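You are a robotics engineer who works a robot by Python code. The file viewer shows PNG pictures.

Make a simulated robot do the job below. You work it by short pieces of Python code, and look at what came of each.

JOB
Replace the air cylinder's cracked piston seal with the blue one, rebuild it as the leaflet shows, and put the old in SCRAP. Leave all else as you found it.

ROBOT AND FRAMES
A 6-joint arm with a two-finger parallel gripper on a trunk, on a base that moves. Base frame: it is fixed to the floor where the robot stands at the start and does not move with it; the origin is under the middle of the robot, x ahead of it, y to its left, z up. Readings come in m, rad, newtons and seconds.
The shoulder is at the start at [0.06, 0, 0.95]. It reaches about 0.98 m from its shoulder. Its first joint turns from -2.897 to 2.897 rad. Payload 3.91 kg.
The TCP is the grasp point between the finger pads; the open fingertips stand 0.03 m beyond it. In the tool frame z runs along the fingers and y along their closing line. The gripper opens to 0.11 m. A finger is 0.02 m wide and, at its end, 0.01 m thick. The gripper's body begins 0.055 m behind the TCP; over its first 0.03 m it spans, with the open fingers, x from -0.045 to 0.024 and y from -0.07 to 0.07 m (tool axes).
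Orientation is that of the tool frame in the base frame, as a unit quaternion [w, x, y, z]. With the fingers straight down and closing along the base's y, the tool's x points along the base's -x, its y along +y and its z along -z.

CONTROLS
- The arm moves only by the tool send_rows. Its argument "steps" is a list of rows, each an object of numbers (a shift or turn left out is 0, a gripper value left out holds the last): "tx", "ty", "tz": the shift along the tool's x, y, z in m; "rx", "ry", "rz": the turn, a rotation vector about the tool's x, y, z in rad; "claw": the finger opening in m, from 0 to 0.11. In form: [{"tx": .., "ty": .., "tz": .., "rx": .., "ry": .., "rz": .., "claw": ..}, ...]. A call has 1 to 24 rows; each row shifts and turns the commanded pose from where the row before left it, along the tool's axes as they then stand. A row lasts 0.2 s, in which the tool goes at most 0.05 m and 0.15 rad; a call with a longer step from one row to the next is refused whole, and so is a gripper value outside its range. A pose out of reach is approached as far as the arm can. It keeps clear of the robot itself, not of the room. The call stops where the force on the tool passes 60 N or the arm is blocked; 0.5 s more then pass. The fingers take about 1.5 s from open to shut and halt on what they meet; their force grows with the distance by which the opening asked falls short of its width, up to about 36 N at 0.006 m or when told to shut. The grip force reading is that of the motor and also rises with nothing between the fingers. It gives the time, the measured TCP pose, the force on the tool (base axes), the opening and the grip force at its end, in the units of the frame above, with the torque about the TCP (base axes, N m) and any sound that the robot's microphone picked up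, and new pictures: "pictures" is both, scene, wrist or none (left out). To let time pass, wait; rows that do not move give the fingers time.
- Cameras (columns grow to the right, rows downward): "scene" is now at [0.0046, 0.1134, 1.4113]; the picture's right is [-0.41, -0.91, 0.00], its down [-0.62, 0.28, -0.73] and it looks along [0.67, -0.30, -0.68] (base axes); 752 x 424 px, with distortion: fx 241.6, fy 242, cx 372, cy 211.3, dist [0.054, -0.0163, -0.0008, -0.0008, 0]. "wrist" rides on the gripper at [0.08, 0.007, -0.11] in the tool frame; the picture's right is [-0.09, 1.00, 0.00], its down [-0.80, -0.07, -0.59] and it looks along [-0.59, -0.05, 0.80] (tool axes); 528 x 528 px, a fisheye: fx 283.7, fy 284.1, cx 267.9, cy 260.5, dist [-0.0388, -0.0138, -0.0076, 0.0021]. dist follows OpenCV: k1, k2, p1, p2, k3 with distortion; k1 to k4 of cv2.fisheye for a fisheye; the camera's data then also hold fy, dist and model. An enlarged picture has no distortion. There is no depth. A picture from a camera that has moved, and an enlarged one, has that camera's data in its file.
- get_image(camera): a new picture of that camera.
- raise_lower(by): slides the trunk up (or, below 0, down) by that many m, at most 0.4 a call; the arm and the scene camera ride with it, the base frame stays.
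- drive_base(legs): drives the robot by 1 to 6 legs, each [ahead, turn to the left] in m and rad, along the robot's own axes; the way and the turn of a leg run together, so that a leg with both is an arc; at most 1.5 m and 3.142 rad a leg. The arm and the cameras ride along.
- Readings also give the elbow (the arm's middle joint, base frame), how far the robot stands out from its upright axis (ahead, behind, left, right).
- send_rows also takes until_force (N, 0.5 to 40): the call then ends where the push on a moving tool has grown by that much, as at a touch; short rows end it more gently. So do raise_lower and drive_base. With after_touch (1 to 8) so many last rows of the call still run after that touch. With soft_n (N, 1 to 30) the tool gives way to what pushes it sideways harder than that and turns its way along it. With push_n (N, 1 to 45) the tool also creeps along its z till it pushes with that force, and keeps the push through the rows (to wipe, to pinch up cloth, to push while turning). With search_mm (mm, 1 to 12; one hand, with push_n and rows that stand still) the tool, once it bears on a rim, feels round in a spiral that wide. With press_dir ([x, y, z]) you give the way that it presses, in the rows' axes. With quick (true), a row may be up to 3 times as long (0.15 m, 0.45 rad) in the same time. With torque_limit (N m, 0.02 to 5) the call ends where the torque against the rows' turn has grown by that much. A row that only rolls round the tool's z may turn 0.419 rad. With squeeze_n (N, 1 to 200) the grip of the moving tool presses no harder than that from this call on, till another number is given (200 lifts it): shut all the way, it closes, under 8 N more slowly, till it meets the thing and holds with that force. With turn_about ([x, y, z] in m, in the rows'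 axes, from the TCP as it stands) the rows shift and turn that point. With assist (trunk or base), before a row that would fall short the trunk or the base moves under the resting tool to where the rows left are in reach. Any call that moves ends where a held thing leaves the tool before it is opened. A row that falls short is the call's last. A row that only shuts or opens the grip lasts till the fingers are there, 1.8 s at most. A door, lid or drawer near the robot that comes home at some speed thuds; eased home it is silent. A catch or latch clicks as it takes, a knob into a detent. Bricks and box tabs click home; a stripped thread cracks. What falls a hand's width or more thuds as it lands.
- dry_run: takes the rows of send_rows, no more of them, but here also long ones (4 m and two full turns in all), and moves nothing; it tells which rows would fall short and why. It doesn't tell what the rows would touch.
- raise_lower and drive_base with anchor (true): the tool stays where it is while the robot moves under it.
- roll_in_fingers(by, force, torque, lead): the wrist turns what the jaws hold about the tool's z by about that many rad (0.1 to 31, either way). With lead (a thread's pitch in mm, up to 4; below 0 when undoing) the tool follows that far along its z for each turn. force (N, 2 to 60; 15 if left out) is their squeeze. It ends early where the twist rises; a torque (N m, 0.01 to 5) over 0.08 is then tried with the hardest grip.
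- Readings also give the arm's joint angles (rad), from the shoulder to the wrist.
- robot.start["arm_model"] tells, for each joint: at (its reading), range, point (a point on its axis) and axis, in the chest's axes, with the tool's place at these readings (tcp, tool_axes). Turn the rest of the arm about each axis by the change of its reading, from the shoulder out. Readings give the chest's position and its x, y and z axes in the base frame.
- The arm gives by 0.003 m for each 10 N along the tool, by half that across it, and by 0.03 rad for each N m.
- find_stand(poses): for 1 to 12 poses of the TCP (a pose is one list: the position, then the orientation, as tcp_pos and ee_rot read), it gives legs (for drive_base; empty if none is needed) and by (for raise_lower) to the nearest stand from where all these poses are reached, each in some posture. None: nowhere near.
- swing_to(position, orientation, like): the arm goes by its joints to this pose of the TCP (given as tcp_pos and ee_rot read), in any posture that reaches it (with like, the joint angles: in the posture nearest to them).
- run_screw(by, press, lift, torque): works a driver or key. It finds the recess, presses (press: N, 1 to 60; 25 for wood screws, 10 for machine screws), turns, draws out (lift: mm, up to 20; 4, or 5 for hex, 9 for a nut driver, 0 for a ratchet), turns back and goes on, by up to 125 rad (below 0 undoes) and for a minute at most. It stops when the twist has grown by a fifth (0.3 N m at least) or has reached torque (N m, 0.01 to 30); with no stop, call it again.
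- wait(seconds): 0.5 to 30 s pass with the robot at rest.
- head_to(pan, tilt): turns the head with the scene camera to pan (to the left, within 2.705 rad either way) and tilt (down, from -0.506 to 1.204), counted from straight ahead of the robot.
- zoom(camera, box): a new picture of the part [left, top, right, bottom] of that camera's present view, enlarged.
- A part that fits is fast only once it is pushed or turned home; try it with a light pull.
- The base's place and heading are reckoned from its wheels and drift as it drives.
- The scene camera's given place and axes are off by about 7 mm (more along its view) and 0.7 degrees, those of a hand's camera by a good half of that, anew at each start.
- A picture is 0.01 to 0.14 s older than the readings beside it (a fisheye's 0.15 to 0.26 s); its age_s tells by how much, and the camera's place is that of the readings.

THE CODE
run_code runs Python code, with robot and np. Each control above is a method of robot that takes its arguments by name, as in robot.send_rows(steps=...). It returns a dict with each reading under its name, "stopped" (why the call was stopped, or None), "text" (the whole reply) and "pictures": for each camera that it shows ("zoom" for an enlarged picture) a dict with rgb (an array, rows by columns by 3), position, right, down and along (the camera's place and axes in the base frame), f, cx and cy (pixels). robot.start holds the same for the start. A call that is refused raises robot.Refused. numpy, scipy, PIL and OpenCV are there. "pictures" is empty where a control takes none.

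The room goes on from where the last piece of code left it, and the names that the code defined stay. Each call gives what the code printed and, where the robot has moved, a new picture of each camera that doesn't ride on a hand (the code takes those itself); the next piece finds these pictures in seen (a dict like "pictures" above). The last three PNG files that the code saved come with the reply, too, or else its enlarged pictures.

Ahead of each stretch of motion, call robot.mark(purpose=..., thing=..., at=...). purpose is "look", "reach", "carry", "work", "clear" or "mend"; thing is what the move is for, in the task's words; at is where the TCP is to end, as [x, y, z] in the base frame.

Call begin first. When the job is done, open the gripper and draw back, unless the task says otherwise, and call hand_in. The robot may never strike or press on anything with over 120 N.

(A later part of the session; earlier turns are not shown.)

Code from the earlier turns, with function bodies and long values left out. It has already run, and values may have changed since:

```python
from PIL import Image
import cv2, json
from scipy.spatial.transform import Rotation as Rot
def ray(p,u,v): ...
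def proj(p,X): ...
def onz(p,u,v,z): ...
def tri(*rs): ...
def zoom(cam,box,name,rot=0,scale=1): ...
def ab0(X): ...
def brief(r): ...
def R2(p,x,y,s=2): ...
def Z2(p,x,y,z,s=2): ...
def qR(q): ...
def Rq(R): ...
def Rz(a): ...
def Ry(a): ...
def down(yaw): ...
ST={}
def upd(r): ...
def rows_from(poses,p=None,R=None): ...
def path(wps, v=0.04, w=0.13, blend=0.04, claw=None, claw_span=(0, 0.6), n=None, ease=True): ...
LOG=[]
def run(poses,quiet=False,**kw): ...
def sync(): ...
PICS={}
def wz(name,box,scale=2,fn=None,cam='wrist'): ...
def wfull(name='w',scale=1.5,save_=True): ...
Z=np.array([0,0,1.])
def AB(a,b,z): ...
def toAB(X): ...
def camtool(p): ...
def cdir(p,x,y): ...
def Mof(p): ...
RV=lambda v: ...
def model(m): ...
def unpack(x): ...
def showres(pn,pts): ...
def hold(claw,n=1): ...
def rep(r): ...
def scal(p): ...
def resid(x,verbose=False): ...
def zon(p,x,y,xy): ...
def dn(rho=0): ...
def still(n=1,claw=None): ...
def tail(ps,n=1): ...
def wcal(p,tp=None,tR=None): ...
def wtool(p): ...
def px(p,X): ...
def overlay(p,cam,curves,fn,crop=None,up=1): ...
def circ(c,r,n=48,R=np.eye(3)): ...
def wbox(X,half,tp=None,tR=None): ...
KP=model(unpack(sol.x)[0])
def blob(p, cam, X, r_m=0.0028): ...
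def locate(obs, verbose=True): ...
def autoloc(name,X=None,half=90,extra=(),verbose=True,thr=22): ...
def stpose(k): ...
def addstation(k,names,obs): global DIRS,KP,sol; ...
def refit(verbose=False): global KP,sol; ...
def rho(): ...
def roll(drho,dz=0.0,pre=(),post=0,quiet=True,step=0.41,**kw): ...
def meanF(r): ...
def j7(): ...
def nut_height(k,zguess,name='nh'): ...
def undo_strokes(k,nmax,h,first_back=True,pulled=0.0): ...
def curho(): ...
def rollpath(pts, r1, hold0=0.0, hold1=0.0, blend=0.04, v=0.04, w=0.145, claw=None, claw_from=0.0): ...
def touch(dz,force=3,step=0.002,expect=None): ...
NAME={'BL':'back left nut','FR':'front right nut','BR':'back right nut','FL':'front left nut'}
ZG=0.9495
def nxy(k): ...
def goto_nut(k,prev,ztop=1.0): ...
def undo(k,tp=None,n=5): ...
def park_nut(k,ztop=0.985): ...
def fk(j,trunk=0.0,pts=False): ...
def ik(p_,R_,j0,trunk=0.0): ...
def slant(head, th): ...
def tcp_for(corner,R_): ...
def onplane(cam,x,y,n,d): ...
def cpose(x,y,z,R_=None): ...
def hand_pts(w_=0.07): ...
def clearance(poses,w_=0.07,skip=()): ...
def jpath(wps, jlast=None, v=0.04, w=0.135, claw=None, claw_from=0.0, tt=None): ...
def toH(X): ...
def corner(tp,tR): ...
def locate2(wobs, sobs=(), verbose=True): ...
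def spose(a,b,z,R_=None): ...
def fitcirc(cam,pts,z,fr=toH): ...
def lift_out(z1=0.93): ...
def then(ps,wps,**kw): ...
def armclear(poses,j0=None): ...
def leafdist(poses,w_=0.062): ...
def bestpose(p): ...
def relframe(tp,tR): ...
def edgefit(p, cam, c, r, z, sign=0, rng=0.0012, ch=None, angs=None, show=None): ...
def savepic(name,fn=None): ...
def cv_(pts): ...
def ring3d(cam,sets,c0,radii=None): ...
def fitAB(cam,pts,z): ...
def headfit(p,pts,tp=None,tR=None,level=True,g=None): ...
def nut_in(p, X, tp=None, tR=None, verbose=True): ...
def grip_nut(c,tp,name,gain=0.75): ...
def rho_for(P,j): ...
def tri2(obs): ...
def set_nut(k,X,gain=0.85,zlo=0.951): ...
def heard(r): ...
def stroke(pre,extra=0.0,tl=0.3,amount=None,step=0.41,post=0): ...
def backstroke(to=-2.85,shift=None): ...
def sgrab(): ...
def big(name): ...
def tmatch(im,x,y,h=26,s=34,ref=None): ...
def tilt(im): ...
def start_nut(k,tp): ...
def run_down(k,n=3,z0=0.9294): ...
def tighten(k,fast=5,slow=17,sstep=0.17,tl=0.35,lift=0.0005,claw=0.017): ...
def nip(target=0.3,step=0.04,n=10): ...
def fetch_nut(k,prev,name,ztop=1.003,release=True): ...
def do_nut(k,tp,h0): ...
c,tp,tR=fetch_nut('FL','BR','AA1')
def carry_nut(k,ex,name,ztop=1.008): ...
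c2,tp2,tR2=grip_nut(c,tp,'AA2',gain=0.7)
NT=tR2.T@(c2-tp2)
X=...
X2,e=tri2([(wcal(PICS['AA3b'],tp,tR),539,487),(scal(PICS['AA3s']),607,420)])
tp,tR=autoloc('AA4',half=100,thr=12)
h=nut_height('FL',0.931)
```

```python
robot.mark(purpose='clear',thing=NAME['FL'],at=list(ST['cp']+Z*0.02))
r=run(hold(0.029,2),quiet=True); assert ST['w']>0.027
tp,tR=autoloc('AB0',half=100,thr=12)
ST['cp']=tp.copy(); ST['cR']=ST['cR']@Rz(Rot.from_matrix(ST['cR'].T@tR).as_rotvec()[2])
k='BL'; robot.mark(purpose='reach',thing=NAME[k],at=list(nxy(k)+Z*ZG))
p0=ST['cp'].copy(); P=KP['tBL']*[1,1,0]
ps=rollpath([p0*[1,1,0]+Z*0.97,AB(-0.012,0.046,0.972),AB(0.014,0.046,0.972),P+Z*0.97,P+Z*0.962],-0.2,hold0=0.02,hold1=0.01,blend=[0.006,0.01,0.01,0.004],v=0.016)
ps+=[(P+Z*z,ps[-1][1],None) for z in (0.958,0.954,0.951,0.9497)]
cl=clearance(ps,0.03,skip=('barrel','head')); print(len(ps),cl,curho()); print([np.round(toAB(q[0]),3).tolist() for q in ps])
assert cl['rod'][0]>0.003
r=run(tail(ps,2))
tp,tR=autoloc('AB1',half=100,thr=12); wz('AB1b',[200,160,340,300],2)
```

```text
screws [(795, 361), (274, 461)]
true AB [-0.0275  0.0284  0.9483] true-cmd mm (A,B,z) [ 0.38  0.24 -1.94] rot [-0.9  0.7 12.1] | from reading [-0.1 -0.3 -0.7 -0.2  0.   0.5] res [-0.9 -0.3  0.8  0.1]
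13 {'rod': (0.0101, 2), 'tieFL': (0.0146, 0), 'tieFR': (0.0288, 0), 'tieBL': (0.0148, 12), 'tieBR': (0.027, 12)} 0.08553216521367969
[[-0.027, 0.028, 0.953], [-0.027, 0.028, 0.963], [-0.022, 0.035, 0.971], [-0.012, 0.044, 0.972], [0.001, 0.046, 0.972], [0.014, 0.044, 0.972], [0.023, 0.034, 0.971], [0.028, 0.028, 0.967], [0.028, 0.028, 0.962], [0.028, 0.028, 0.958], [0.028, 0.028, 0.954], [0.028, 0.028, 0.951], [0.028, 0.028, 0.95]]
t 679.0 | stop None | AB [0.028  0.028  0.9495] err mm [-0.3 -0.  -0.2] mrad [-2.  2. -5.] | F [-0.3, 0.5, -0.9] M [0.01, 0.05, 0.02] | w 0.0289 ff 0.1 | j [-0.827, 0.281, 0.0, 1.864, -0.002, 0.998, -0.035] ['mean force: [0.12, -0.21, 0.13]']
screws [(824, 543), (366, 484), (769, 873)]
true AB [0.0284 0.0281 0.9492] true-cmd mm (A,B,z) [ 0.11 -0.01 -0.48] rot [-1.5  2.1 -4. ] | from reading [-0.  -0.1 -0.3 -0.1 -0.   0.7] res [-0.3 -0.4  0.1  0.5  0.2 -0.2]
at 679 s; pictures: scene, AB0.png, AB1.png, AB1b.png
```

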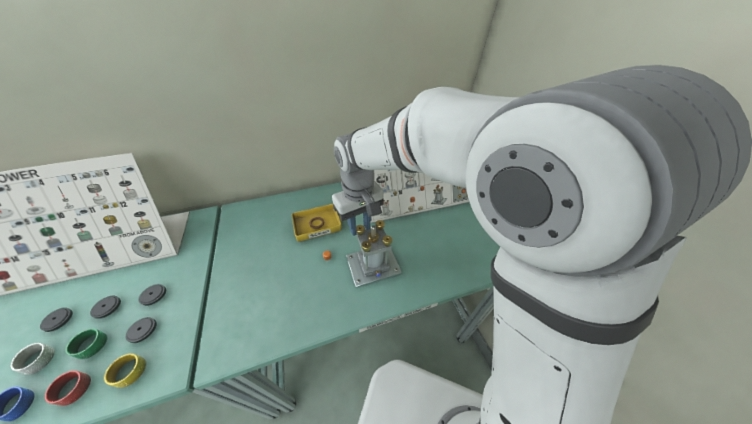

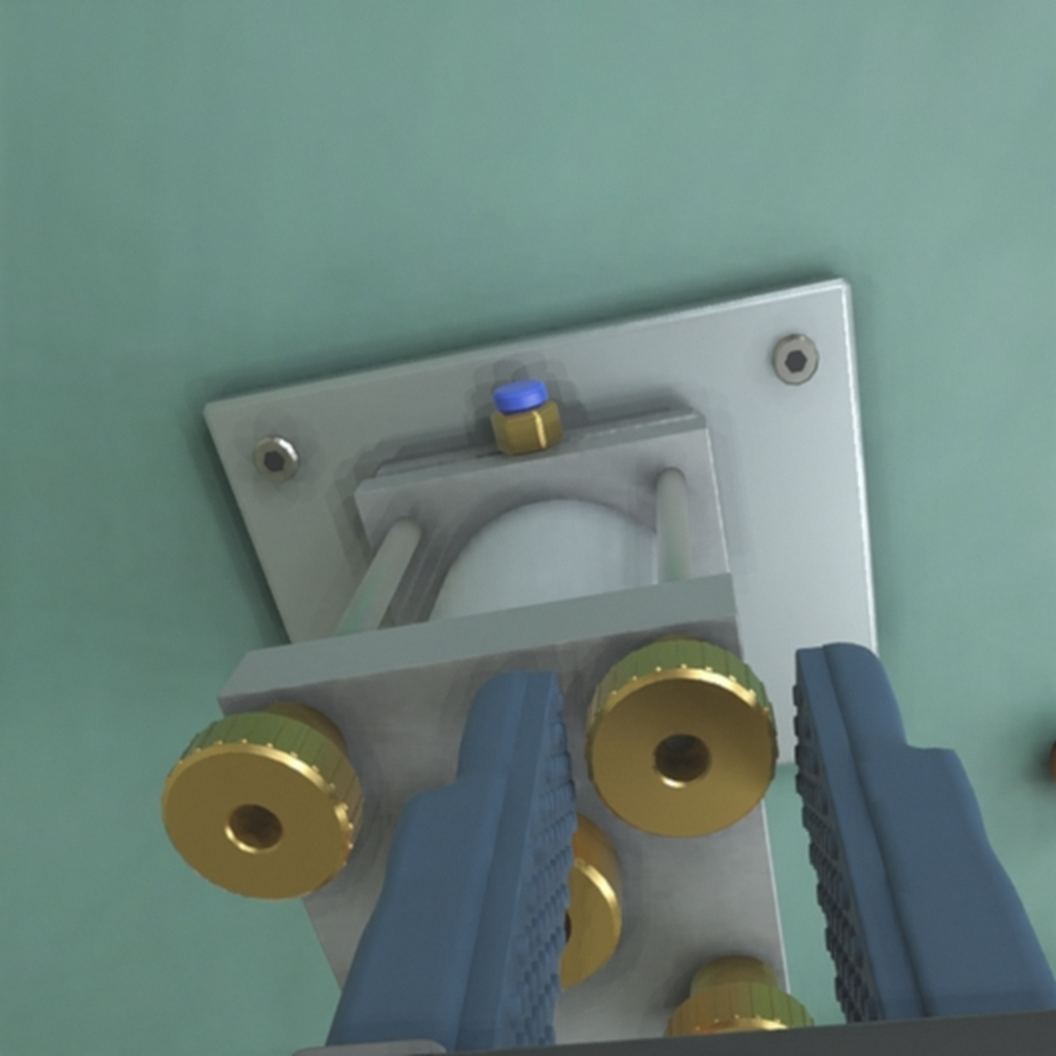

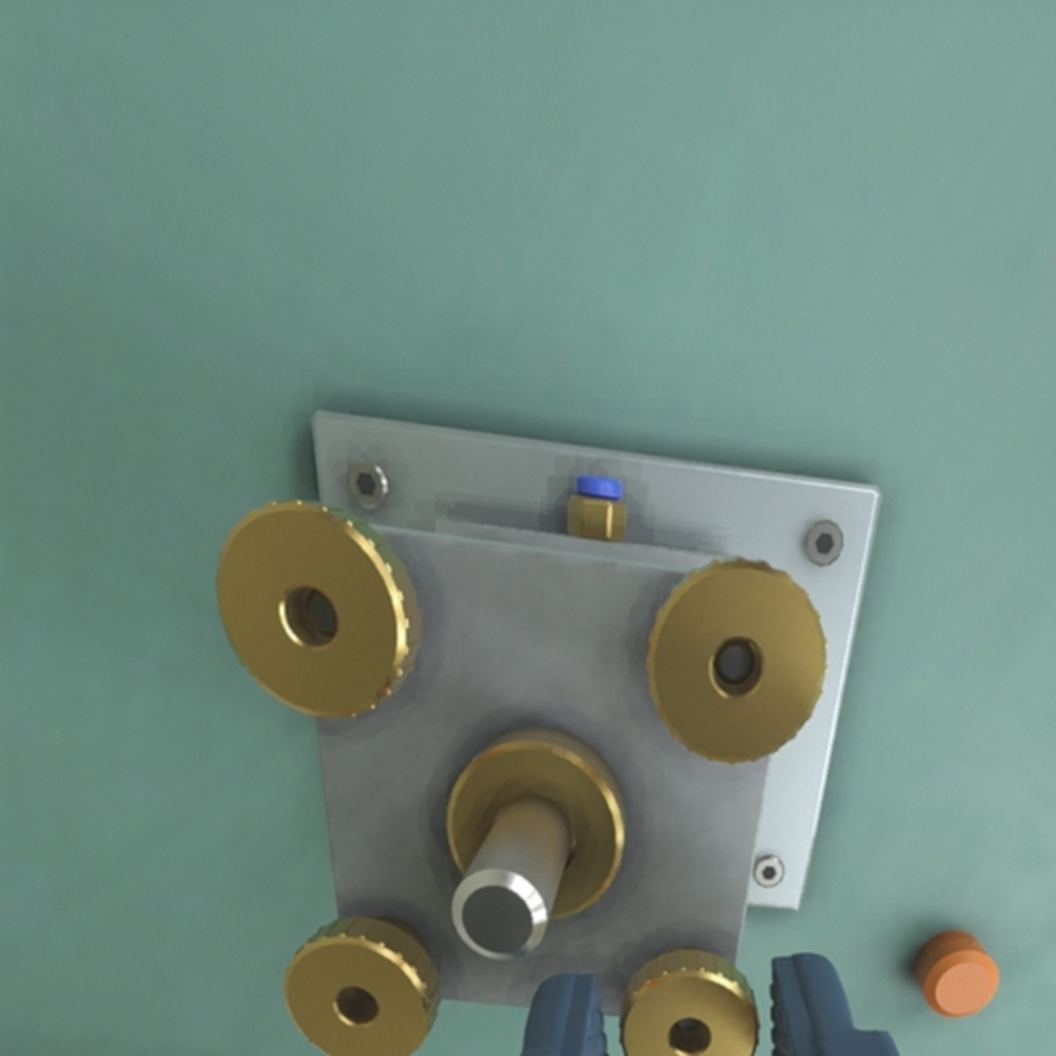

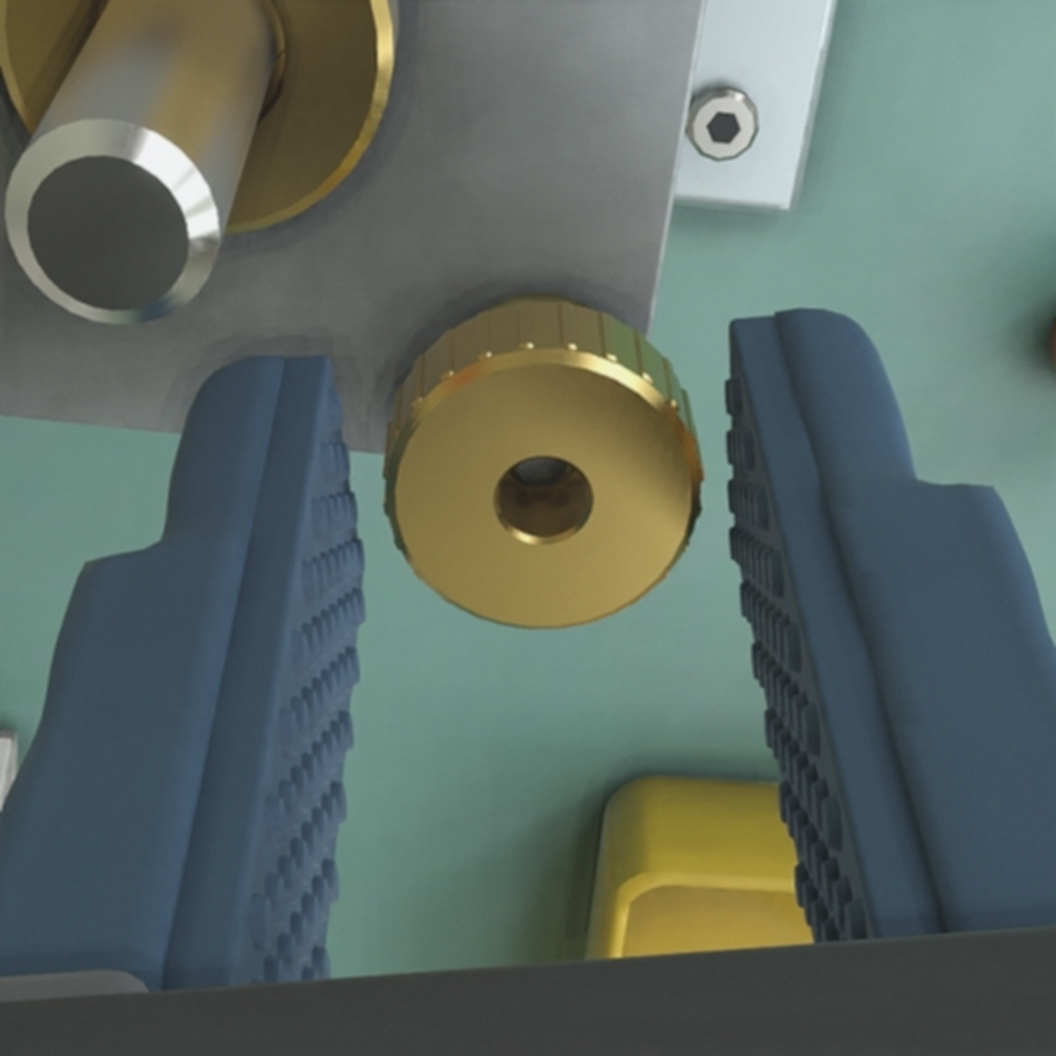

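```python
robot.mark(purpose='work',thing=NAME['BL'],at=list(ST['cp']))
r=tighten('BL',fast=0,slow=14,sstep=0.1,tl=0.3,lift=0)
if r['stopped']:
    r=roll(0.16,post=0,step=0.08); print(' nip',j7(),'M',r['moment'],heard(r))
for k in ('BL','FR','FL','BR'): print(k,nut_height(k,0.9263))
wz('AB2s',[350,215,400,265],2,cam='scene'); savepic('E1'); savepic('G1')
```

```text
turned 0.75
t 682.7 | stop stopped in row 10: the torque grew by the amount asked; the commanded pose is now the measured one | AB [0.0285 0.0279 0.9493] err mm [ 0.1 -0.3 -0.3] mrad [ 3.  1. -7.] | F [-0.7, 0.0, 0.9] M [0.03, -0.12, -0.22] | w 0.0226 ff 33.9 | j [-0.826, 0.281, 0.0, 1.862, 0.0, 0.998, 0.716] ['stopped in row 10: the torque grew by the amount asked; the commanded pose is now the measured one']
 nip 0.853 M [-0.02, 0.0, 0.21] []
BL (np.float64(0.9263030266972898), np.float64(0.12506836849161118))
FR (np.float64(0.9260804754966443), np.float64(-0.7792926158467708))
FL (np.float64(0.926091950055014), np.float64(-0.10767236798830027))
BR (np.float64(0.9263873051596202), np.float64(-0.02364260818853836))
at 683 s; pictures: scene, AB2s.png, E1_v.png, G1_v.png
```

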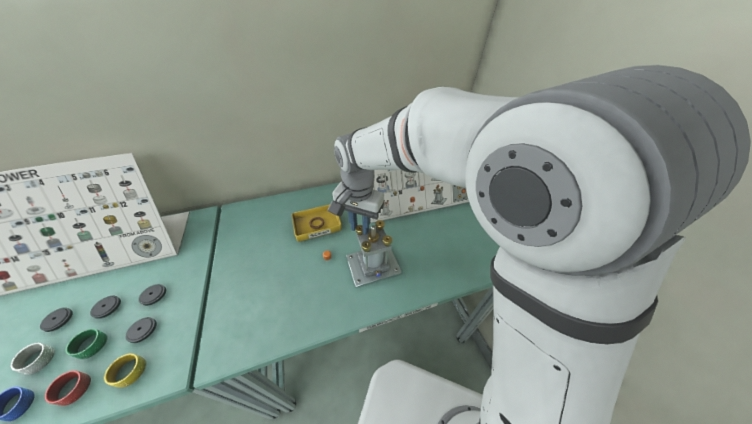

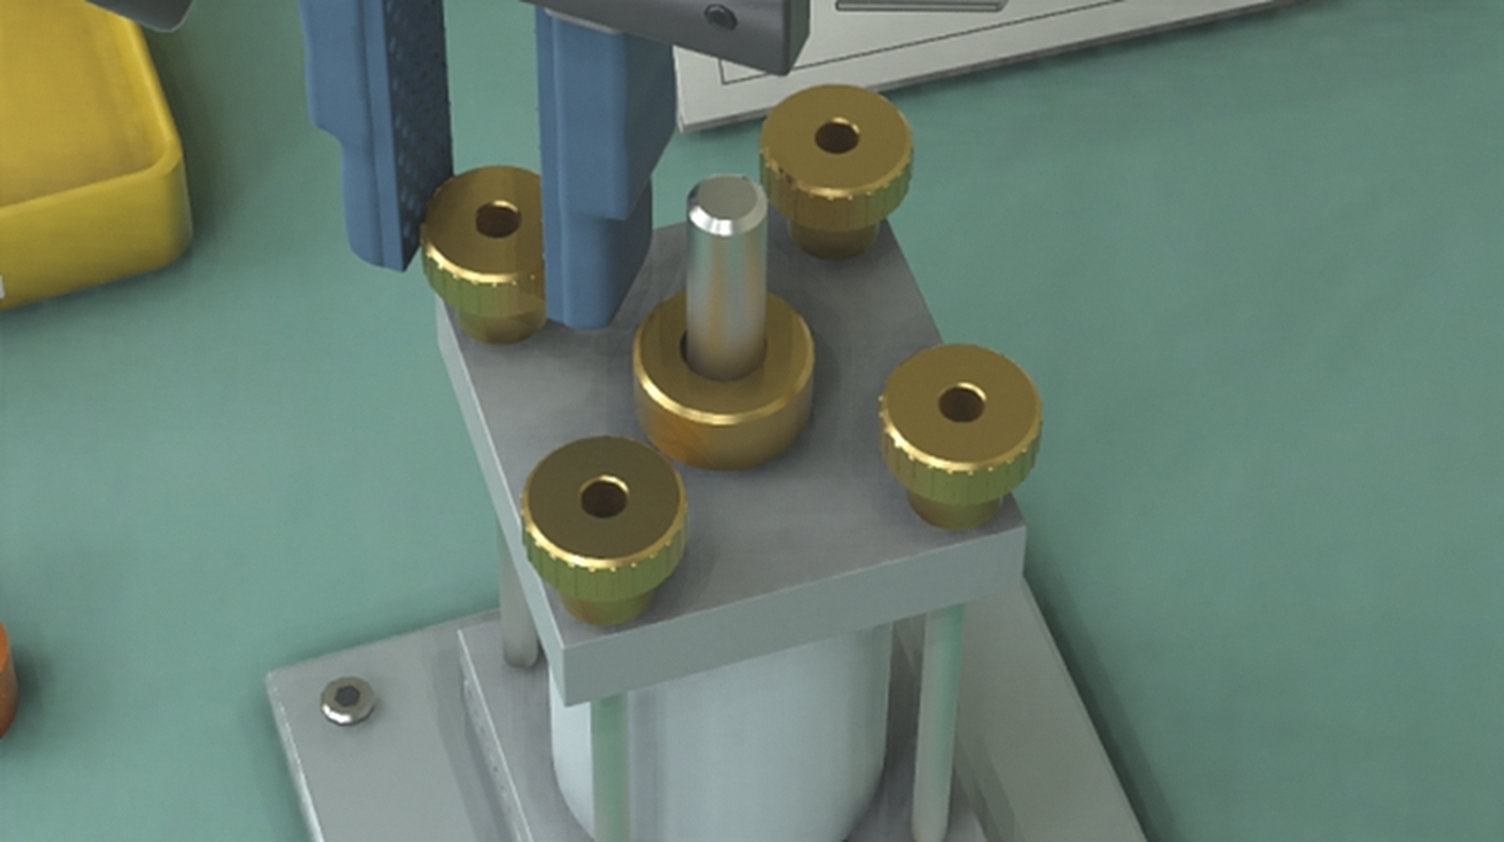

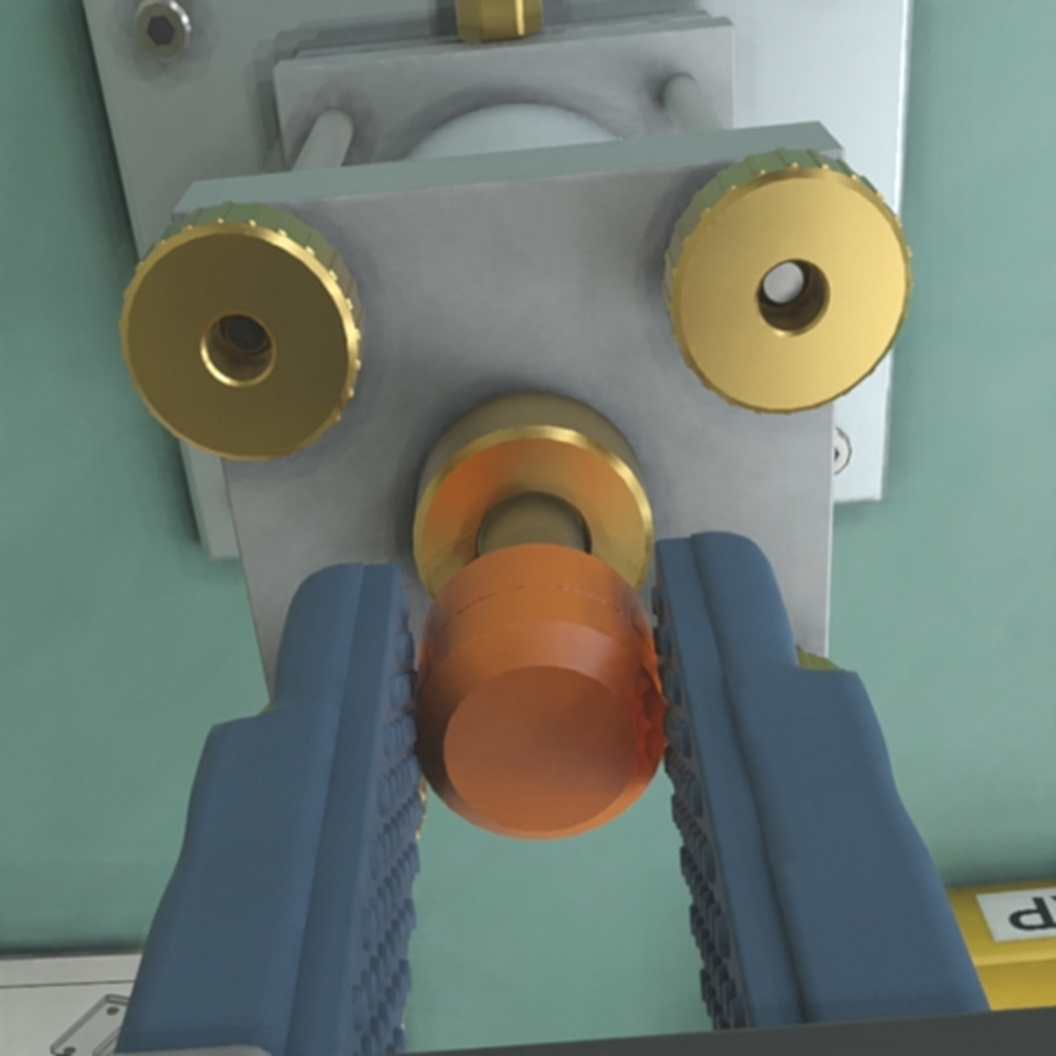

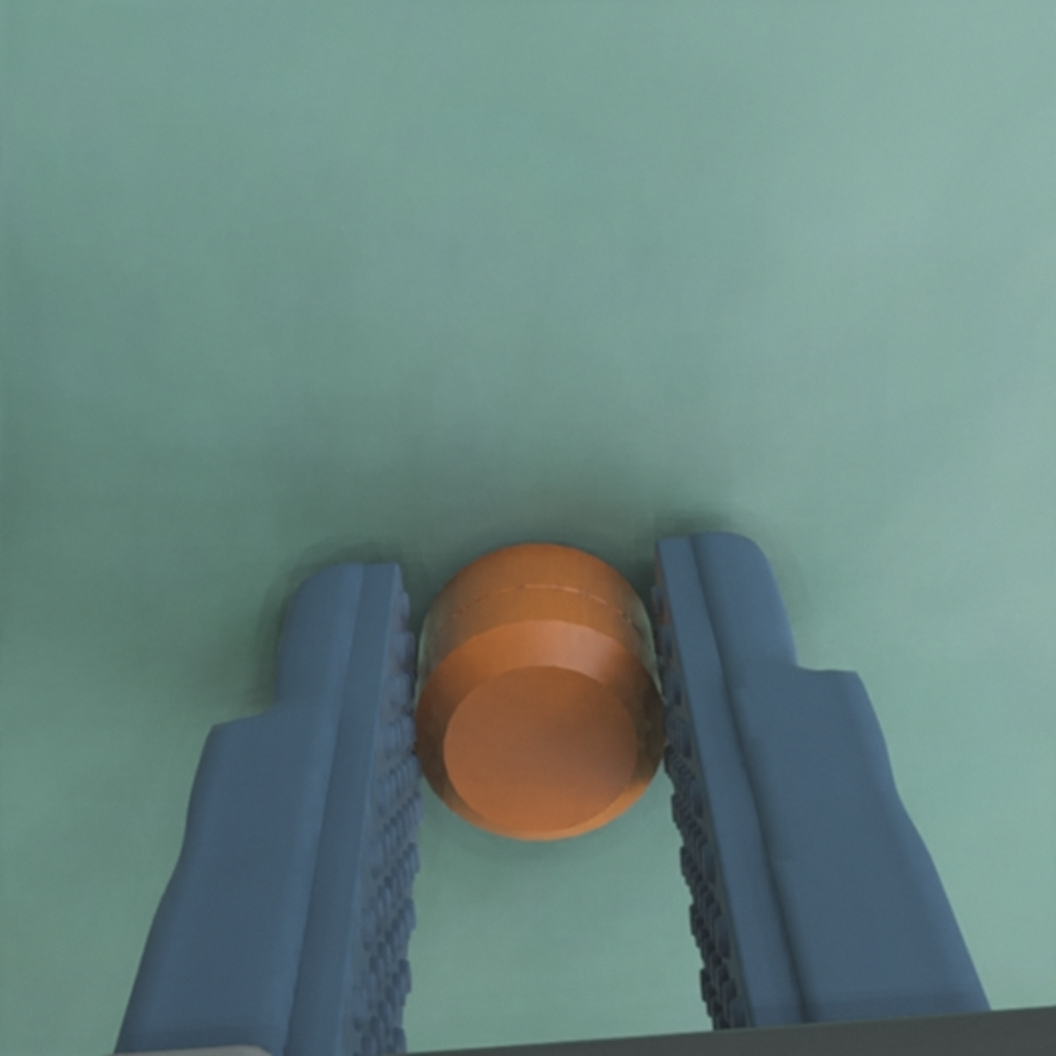

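```python
wz('AB3b',[200,160,340,300],2)
r=roll(0.14,post=0,step=0.07); print(' nip',j7(),'M',r['moment'],heard(r))
wz('AB3s',[350,215,400,265],2,cam='scene')
a=big('AB2s')[250:330,410:590]; b=big('AB3s')[250:330,410:590]
Image.fromarray(cv2.resize(np.vstack([a,b]),None,fx=5,fy=5,interpolation=cv2.INTER_CUBIC)).save('cmp.png')
robot.mark(purpose='clear',thing=NAME['BL'],at=list(ST['cp']+Z*0.04))
r=run(hold(0.028,2),quiet=True); assert ST['w']>0.0265
ST['cp']=(ST['cp']+ST['p'])/2; ST['cR']=ST['cR']@Rz(Rot.from_matrix(ST['cR'].T@ST['R']).as_rotvec()[2])
robot.mark(purpose='reach',thing='orange cap',at=list(AB(0.072,0.125,0.813)))
p0=ST['cp'].copy(); P=AB(0.072,0.125,0)
ps=rollpath([p0*[1,1,0]+Z*0.985,P+Z*0.97,P+Z*0.845],0.0,hold0=0.025,hold1=0.03,blend=[0.016,0.05],w=0.149,claw=0.035,claw_from=0.5)
ps+=[(P+Z*z,ps[-1][1],None) for z in (0.841,0.839)]
cl=clearance(ps,0.028,skip=('barrel','head')); print(len(ps),cl,[np.round(toAB(q[0]),3).tolist() for q in ps])
assert cl['rod'][0]>0.003
r=run(tail(ps,3))
wz('AC1',[190,120,350,290],2)
```

```text
nip 0.993 M [0.03, -0.06, 0.33] []
12 {'rod': (0.0056, 0), 'tieFL': (0.0315, 0), 'tieBL': (0.0173, 0), 'tieBR': (0.0333, 0), 'nutBL': (0.0262, 11), 'table': (0.03, 11)} [[0.028, 0.028, 0.961], [0.031, 0.035, 0.982], [0.043, 0.061, 0.98], [0.055, 0.087, 0.976], [0.065, 0.11, 0.963], [0.071, 0.123, 0.939], [0.072, 0.125, 0.91], [0.072, 0.125, 0.882], [0.072, 0.125, 0.857], [0.072, 0.125, 0.845], [0.072, 0.125, 0.841], [0.072, 0.125, 0.839]]
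t 688.1 | stop None | AB [0.0713 0.1258 0.8392] err mm [-0.4  1.   0.2] mrad [-3.  7.  2.] | F [0.0, -0.1, 0.1] M [0.0, 0.02, 0.0] | w 0.0349 ff 0.0 | j [-0.993, 0.567, 0.0, 1.747, -0.003, 0.833, 0.326] ['mean force: [-0.13, 0.13, -0.1]']
at 688 s; pictures: scene, AB3s.png, cmp.png, AC1.png
```

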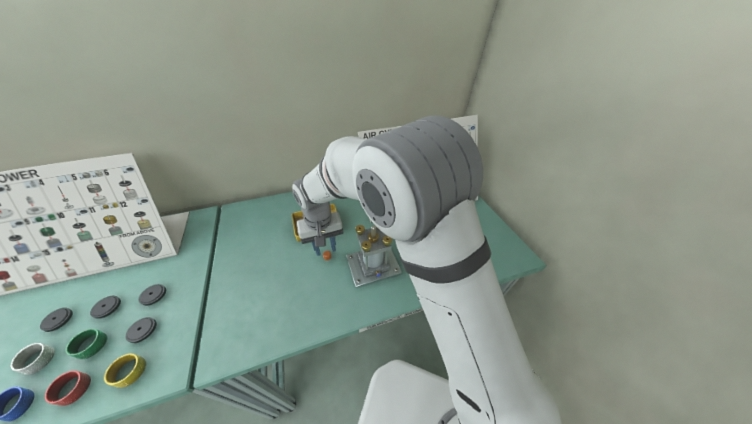

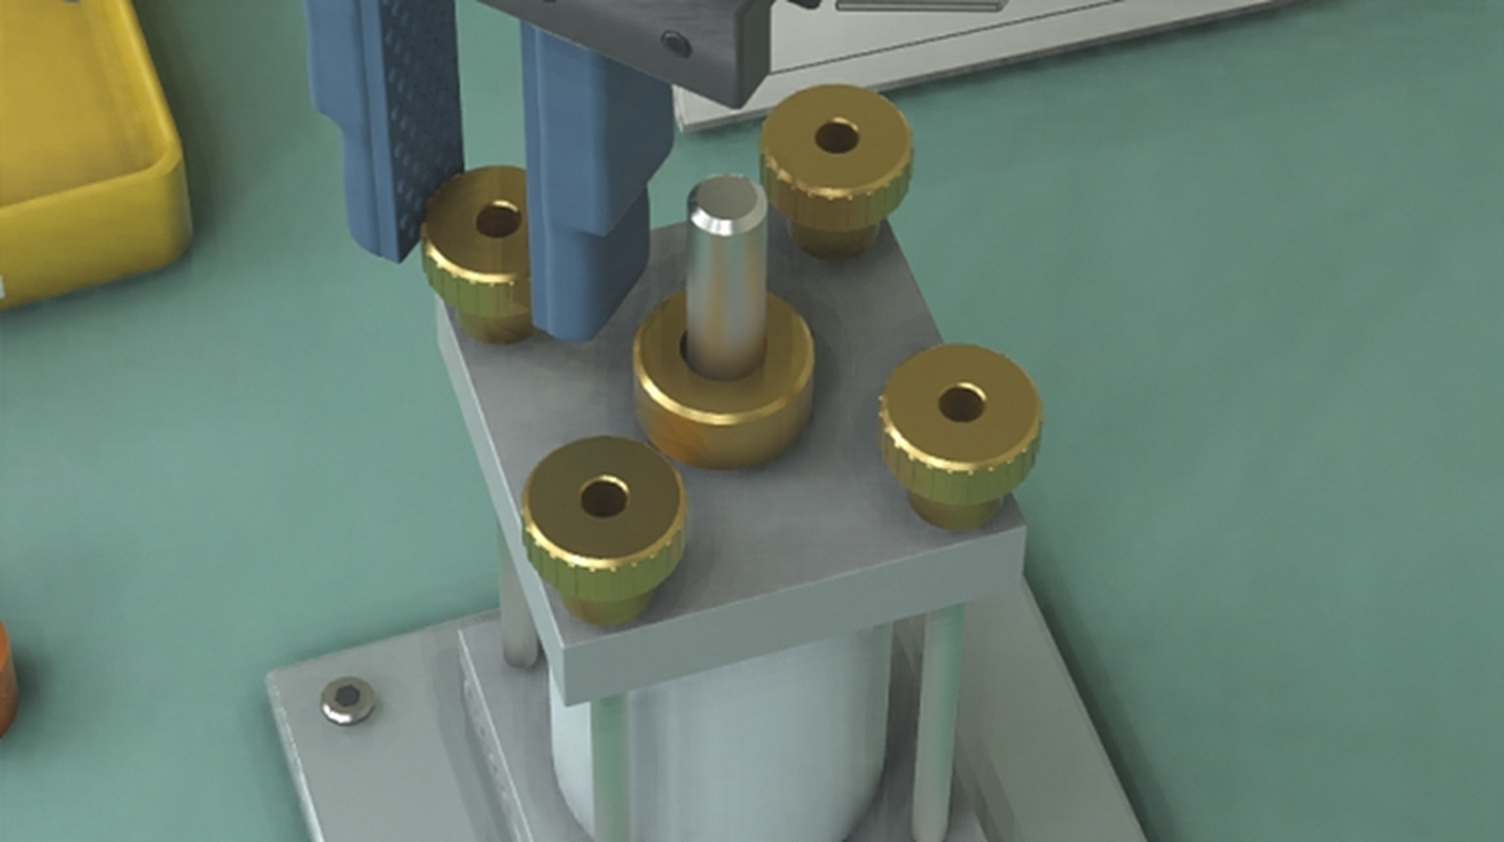

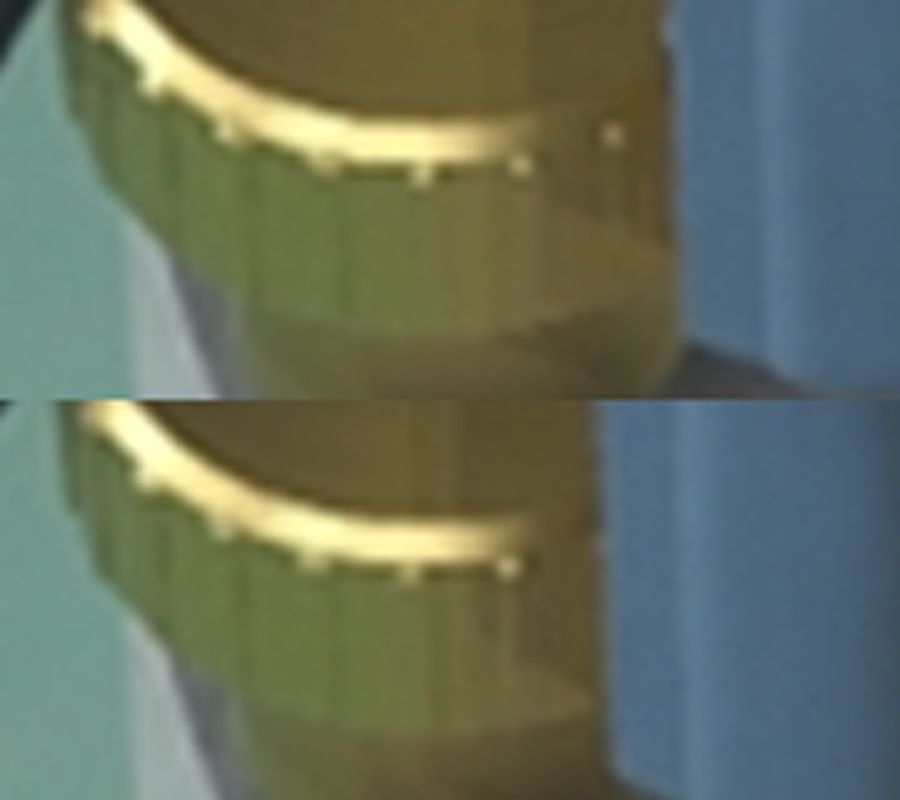

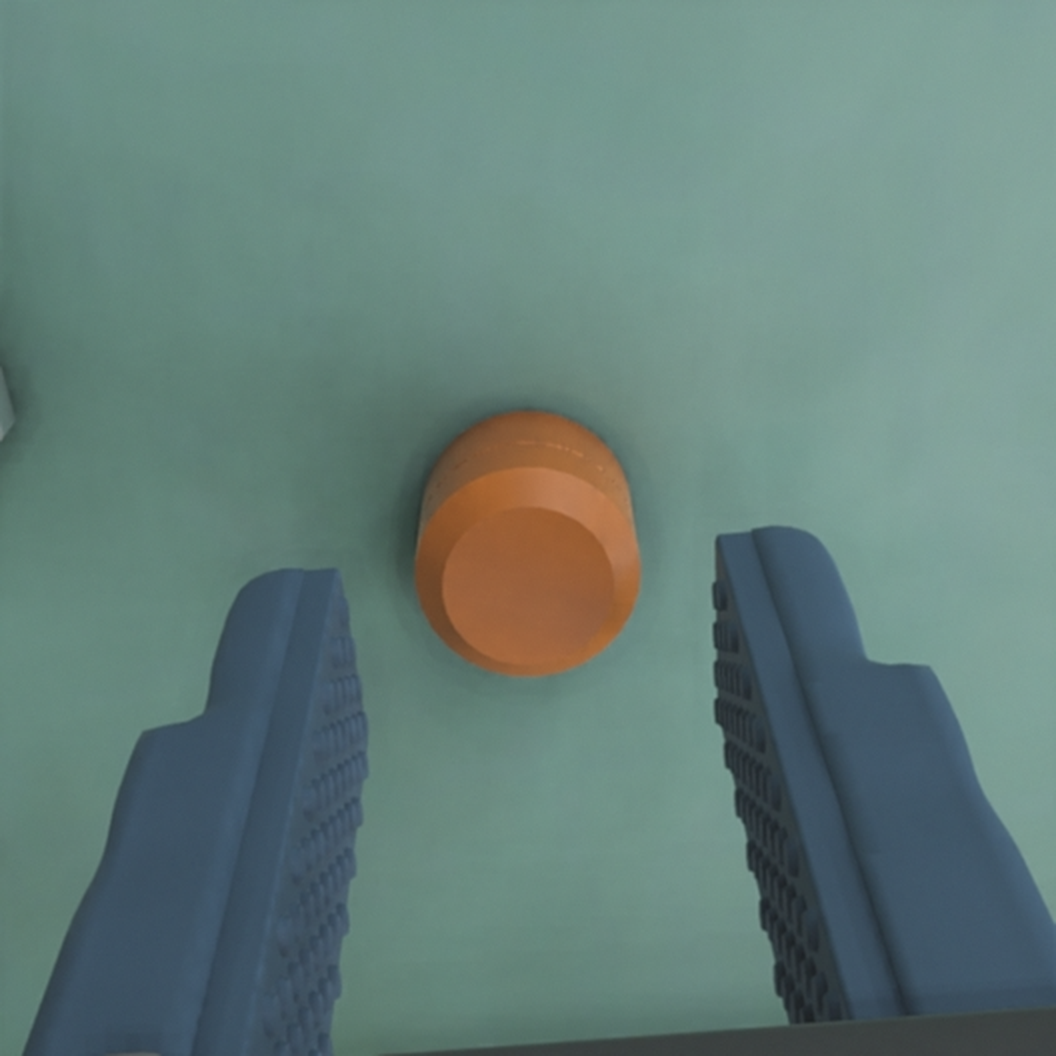

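```python
for i in range(0,10):
    d=dict(l.split(': ',1) for l in LOG[i].split('\n') if ': ' in l); print(i,d.get('time'),d.get('tcp_pos'),d.get('ft_force'),d.get('width'),d.get('finger_force'),d.get('mean force',''),[l for l in LOG[i].split('\n') if 'stopped' in l or 'heard' in l])
p=PICS['AC1']; tp,tR=bestpose(p); cam=wcal(p,tp,tR); print('hand',toAB(tp),np.round(Rot.from_matrix(tR@dn(0).T).as_rotvec()*1000,1))
top=[(443,588),(455,545),(490,515),(530,507),(575,518),(605,548),(614,585),(602,625),(568,655),(525,663),(485,653),(455,625)]
print(fitAB(cam,top,0.7997))
p=PICS['G1']; t5,R5=bestpose(p); c5=wcal(p,t5,R5)
top5=[(444,750),(458,708),(495,676),(540,666),(590,677),(625,708),(637,748),(624,792),(586,823),(538,833),(492,822),(457,792)]
print('ref',toAB(t5),fitAB(c5,top5,0.7997))
```

```text
0 8.3 [0.4885, -0.3654, 1.0436] [0.7, 0.4, 1.0] 0.1101 0.0  []
1 9.9 [0.55, -0.2924, 1.0075] [-0.1, -0.7, -0.8] 0.0395 0.1  []
2 11.2 [0.554, -0.3001, 0.9761] [-0.1, -0.6, 0.1] 0.0395 0.0  []
3 12.7 [0.5531, -0.2992, 0.9776] [-0.4, 0.1, 0.0] 0.0233 20.6 [-0.57, 0.2, 0.37] []
4 15.2 [0.5536, -0.3011, 1.0018] [-0.5, 0.6, -3.4] 0.0233 21.1  []
5 18.1 [0.5544, -0.3, 1.0489] [-0.1, -0.1, 1.1] 0.0233 21.5  ['heard: pop']
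6 20.6 [0.6608, -0.2076, 0.8291] [0.5, 1.2, 0.8] 0.0233 21.2  []
7 23.1 [0.6614, -0.2054, 0.8129] [0.9, 0.8, 1.8] 0.0233 21.1  ["stopped in row 10: the force on the tool changed by as much as was asked; the commanded pose now lies on the row's line, as far along as the tool got"]
8 23.9 [0.6614, -0.2054, 0.8126] [-0.1, 0.7, 0.1] 0.0363 0.0 [-0.02, -0.27, 0.29] []
9 26.3 [0.5936, -0.2829, 0.9639] [-0.1, 0.7, -0.8] 0.0363 0.1 [0.14, 0.24, -0.33] []
hand [0.0719 0.1258 0.8396] [-2.5  5.4  1.8]
(array([0.0704, 0.1253, 0.0089]), np.float64(0.00010249272274761093))
ref [0.0673 0.1251 0.8132] (array([0.0703, 0.1251, 0.009 ]), np.float64(5.9940059078554195e-05))
at 688 s; pictures: none, as the robot has not moved
```

```python
tgt=AB(0.0707,0.1247,0.8126); p0=ST['cp'].copy()
ps=[(tgt*[1,1,0]+Z*(p0[2]+(tgt[2]-p0[2])*f),dn(0),None) for f in (0.2,0.5,0.78,0.94,1.0)]
r=run(ps,quiet=True)
r=run(hold(0.017,2),squeeze_n=200)
p=wz('AC2',[190,120,350,290],2); tp,tR=bestpose(p); cam=wcal(p,tp,tR); print('hand',toAB(tp),np.round(Rot.from_matrix(tR@dn(0).T).as_rotvec()*1000,1))
c,rr,e,W=edgefit(p,cam,AB(0.0704,0.1253,0),0.009,0.7997,rng=0.0009); print(toAB(c),rr,e)
CT=tR.T@(c-tp); print(CT)
overlay(p,cam,[(circ(c,0.009,48),(0,0,255))],'ov.png',crop=(380,480,700,880))
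cs=scal(PICS['AB3s']); print('rod top',toAB(Z2(cs,727,198,0.953)))
```

```text
t 690.8 | stop None | AB [0.0715 0.1257 0.8126] err mm [1.1 0.7 0. ] mrad [-3.  7.  2.] | F [0.0, 0.1, 0.7] M [-0.01, 0.0, 0.0] | w 0.023 ff 35.4 | j [-0.993, 0.607, 0.0, 1.763, -0.005, 0.777, 0.326] ['mean force: [-0.02, -0.2, 0.25]']
hand [0.0718 0.1253 0.8124] [-3.4  5.8  1.6]
[0.0705 0.1251 0.7997] 0.008964042228998539 3.191604803852964e-05
[ 0.0012 -0.0001  0.0127]
rod top [ 0.0001 -0.0002  0.953 ]
at 691 s; pictures: scene, AC2.png, ov.png
```

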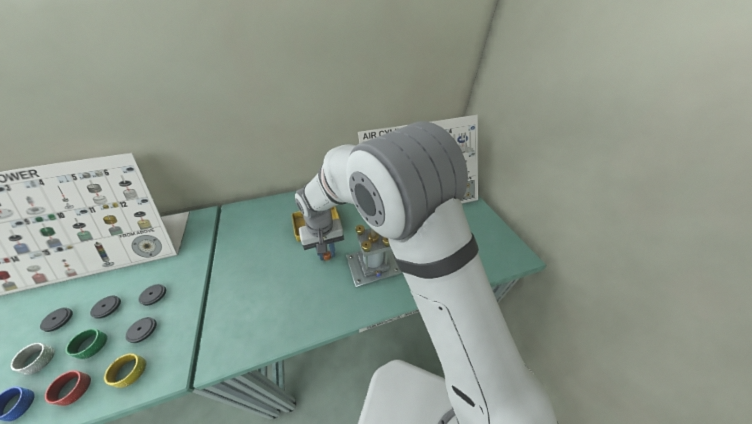

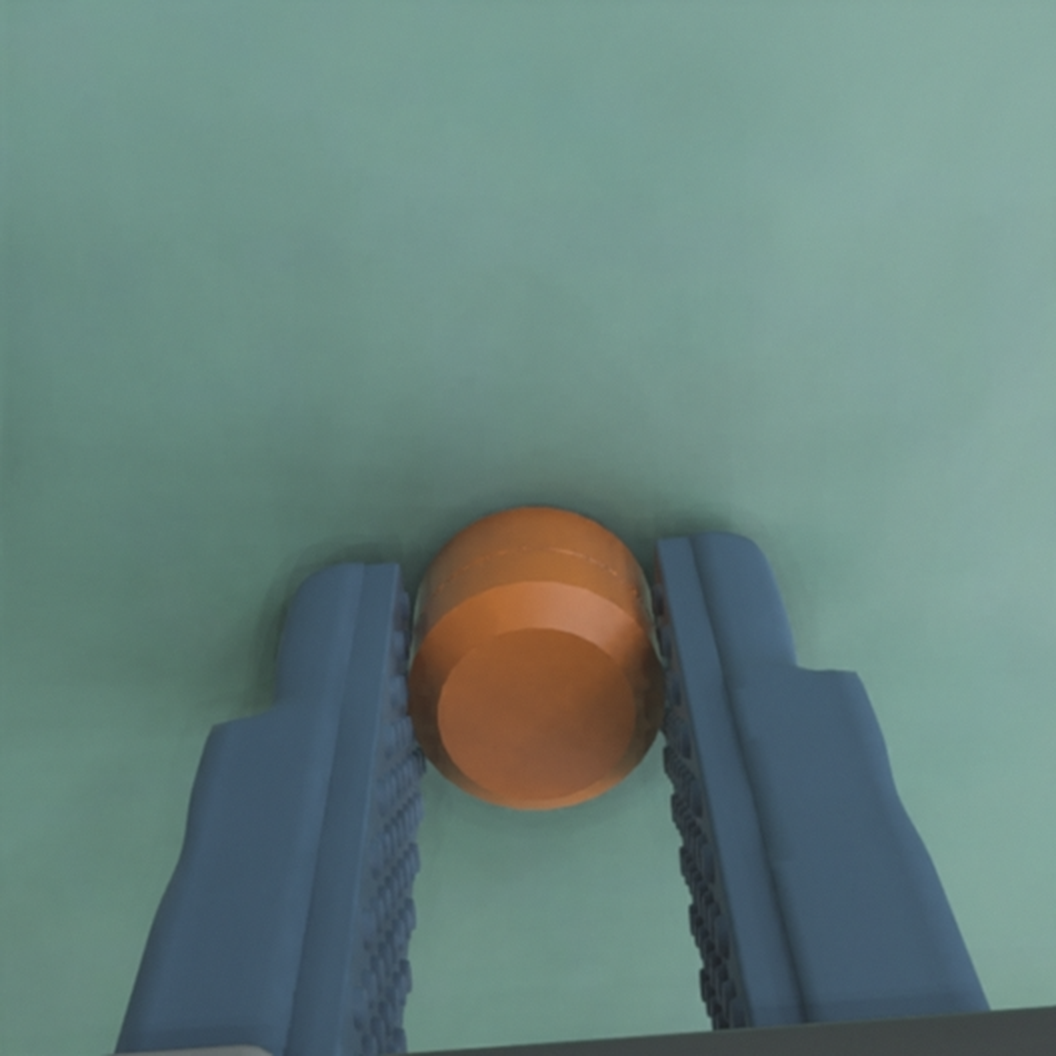

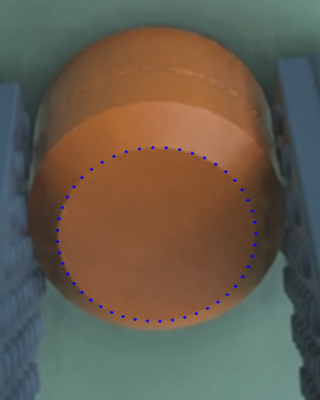

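```python
robot.mark(purpose='carry',thing='orange cap',at=list(AB(0.0013,-0.0001,0.9764)))
p0=ST['cp'].copy(); P=AB(0.0010,-0.0004,0)
ps=path([(p0*[1,1,0]+Z*1.0,dn(0)),(AB(0.035,0.06,1.012),dn(0)),(P+Z*1.012,dn(0)),(P+Z*0.996,dn(0))],blend=[0.05,0.02,0.008],v=0.036)
ps+=[(P+Z*z,dn(0),None) for z in (0.993,0.991,0.9895)]
print([np.round(toAB(q[0])-[0,0,0.0327],3).tolist() for q in ps],clearance(ps,0.023,skip=('barrel','head')))
r=run(tail(ps,2))
tp,tR=autoloc('AC3',half=100,thr=12)
wz('AC3b',[190,120,350,290],2); wz('AC3s',[355,210,395,250],2,cam='scene')
print('cap',toAB(tp+tR@CT))
```

```text
[[0.071, 0.125, 0.791], [0.071, 0.125, 0.816], [0.071, 0.125, 0.848], [0.071, 0.125, 0.881], [0.071, 0.125, 0.913], [0.069, 0.121, 0.945], [0.059, 0.104, 0.969], [0.044, 0.076, 0.976], [0.028, 0.048, 0.979], [0.012, 0.019, 0.979], [0.001, -0.0, 0.975], [0.001, -0.0, 0.963], [0.001, -0.0, 0.96], [0.001, -0.0, 0.958], [0.001, -0.0, 0.957]] {'rod': (0.0105, 14), 'tieBL': (0.0257, 0), 'nutBL': (0.0237, 0), 'table': (0.015, 0)}
t 694.3 | stop None | AB [ 0.0015 -0.0002  0.9898] err mm [0.5 0.  0.3] mrad [-2.  2.  2.] | F [-0.2, 0.2, -0.7] M [0.0, 0.01, -0.04] | w 0.023 ff 35.2 | j [-0.773, 0.169, 0.0, 1.897, -0.002, 1.077, 0.105] ['mean force: [0.17, 0.09, -0.16]']
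screws [(735, 459), (292, 504), (730, 784)]
true AB [ 0.0016 -0.0005  0.9893] true-cmd mm (A,B,z) [ 0.56 -0.09 -0.18] rot [-0.5  2.7  0.8] | from reading [-0.2  0.2 -0.7  0.1  0.3 -0.1] res [ 0.6 -0.8  1.1  0.7 -1.9 -0.3]
cap [ 0.0003 -0.0007  0.9766]
at 694 s; pictures: scene, AC3.png, AC3b.png, AC3s.png
```

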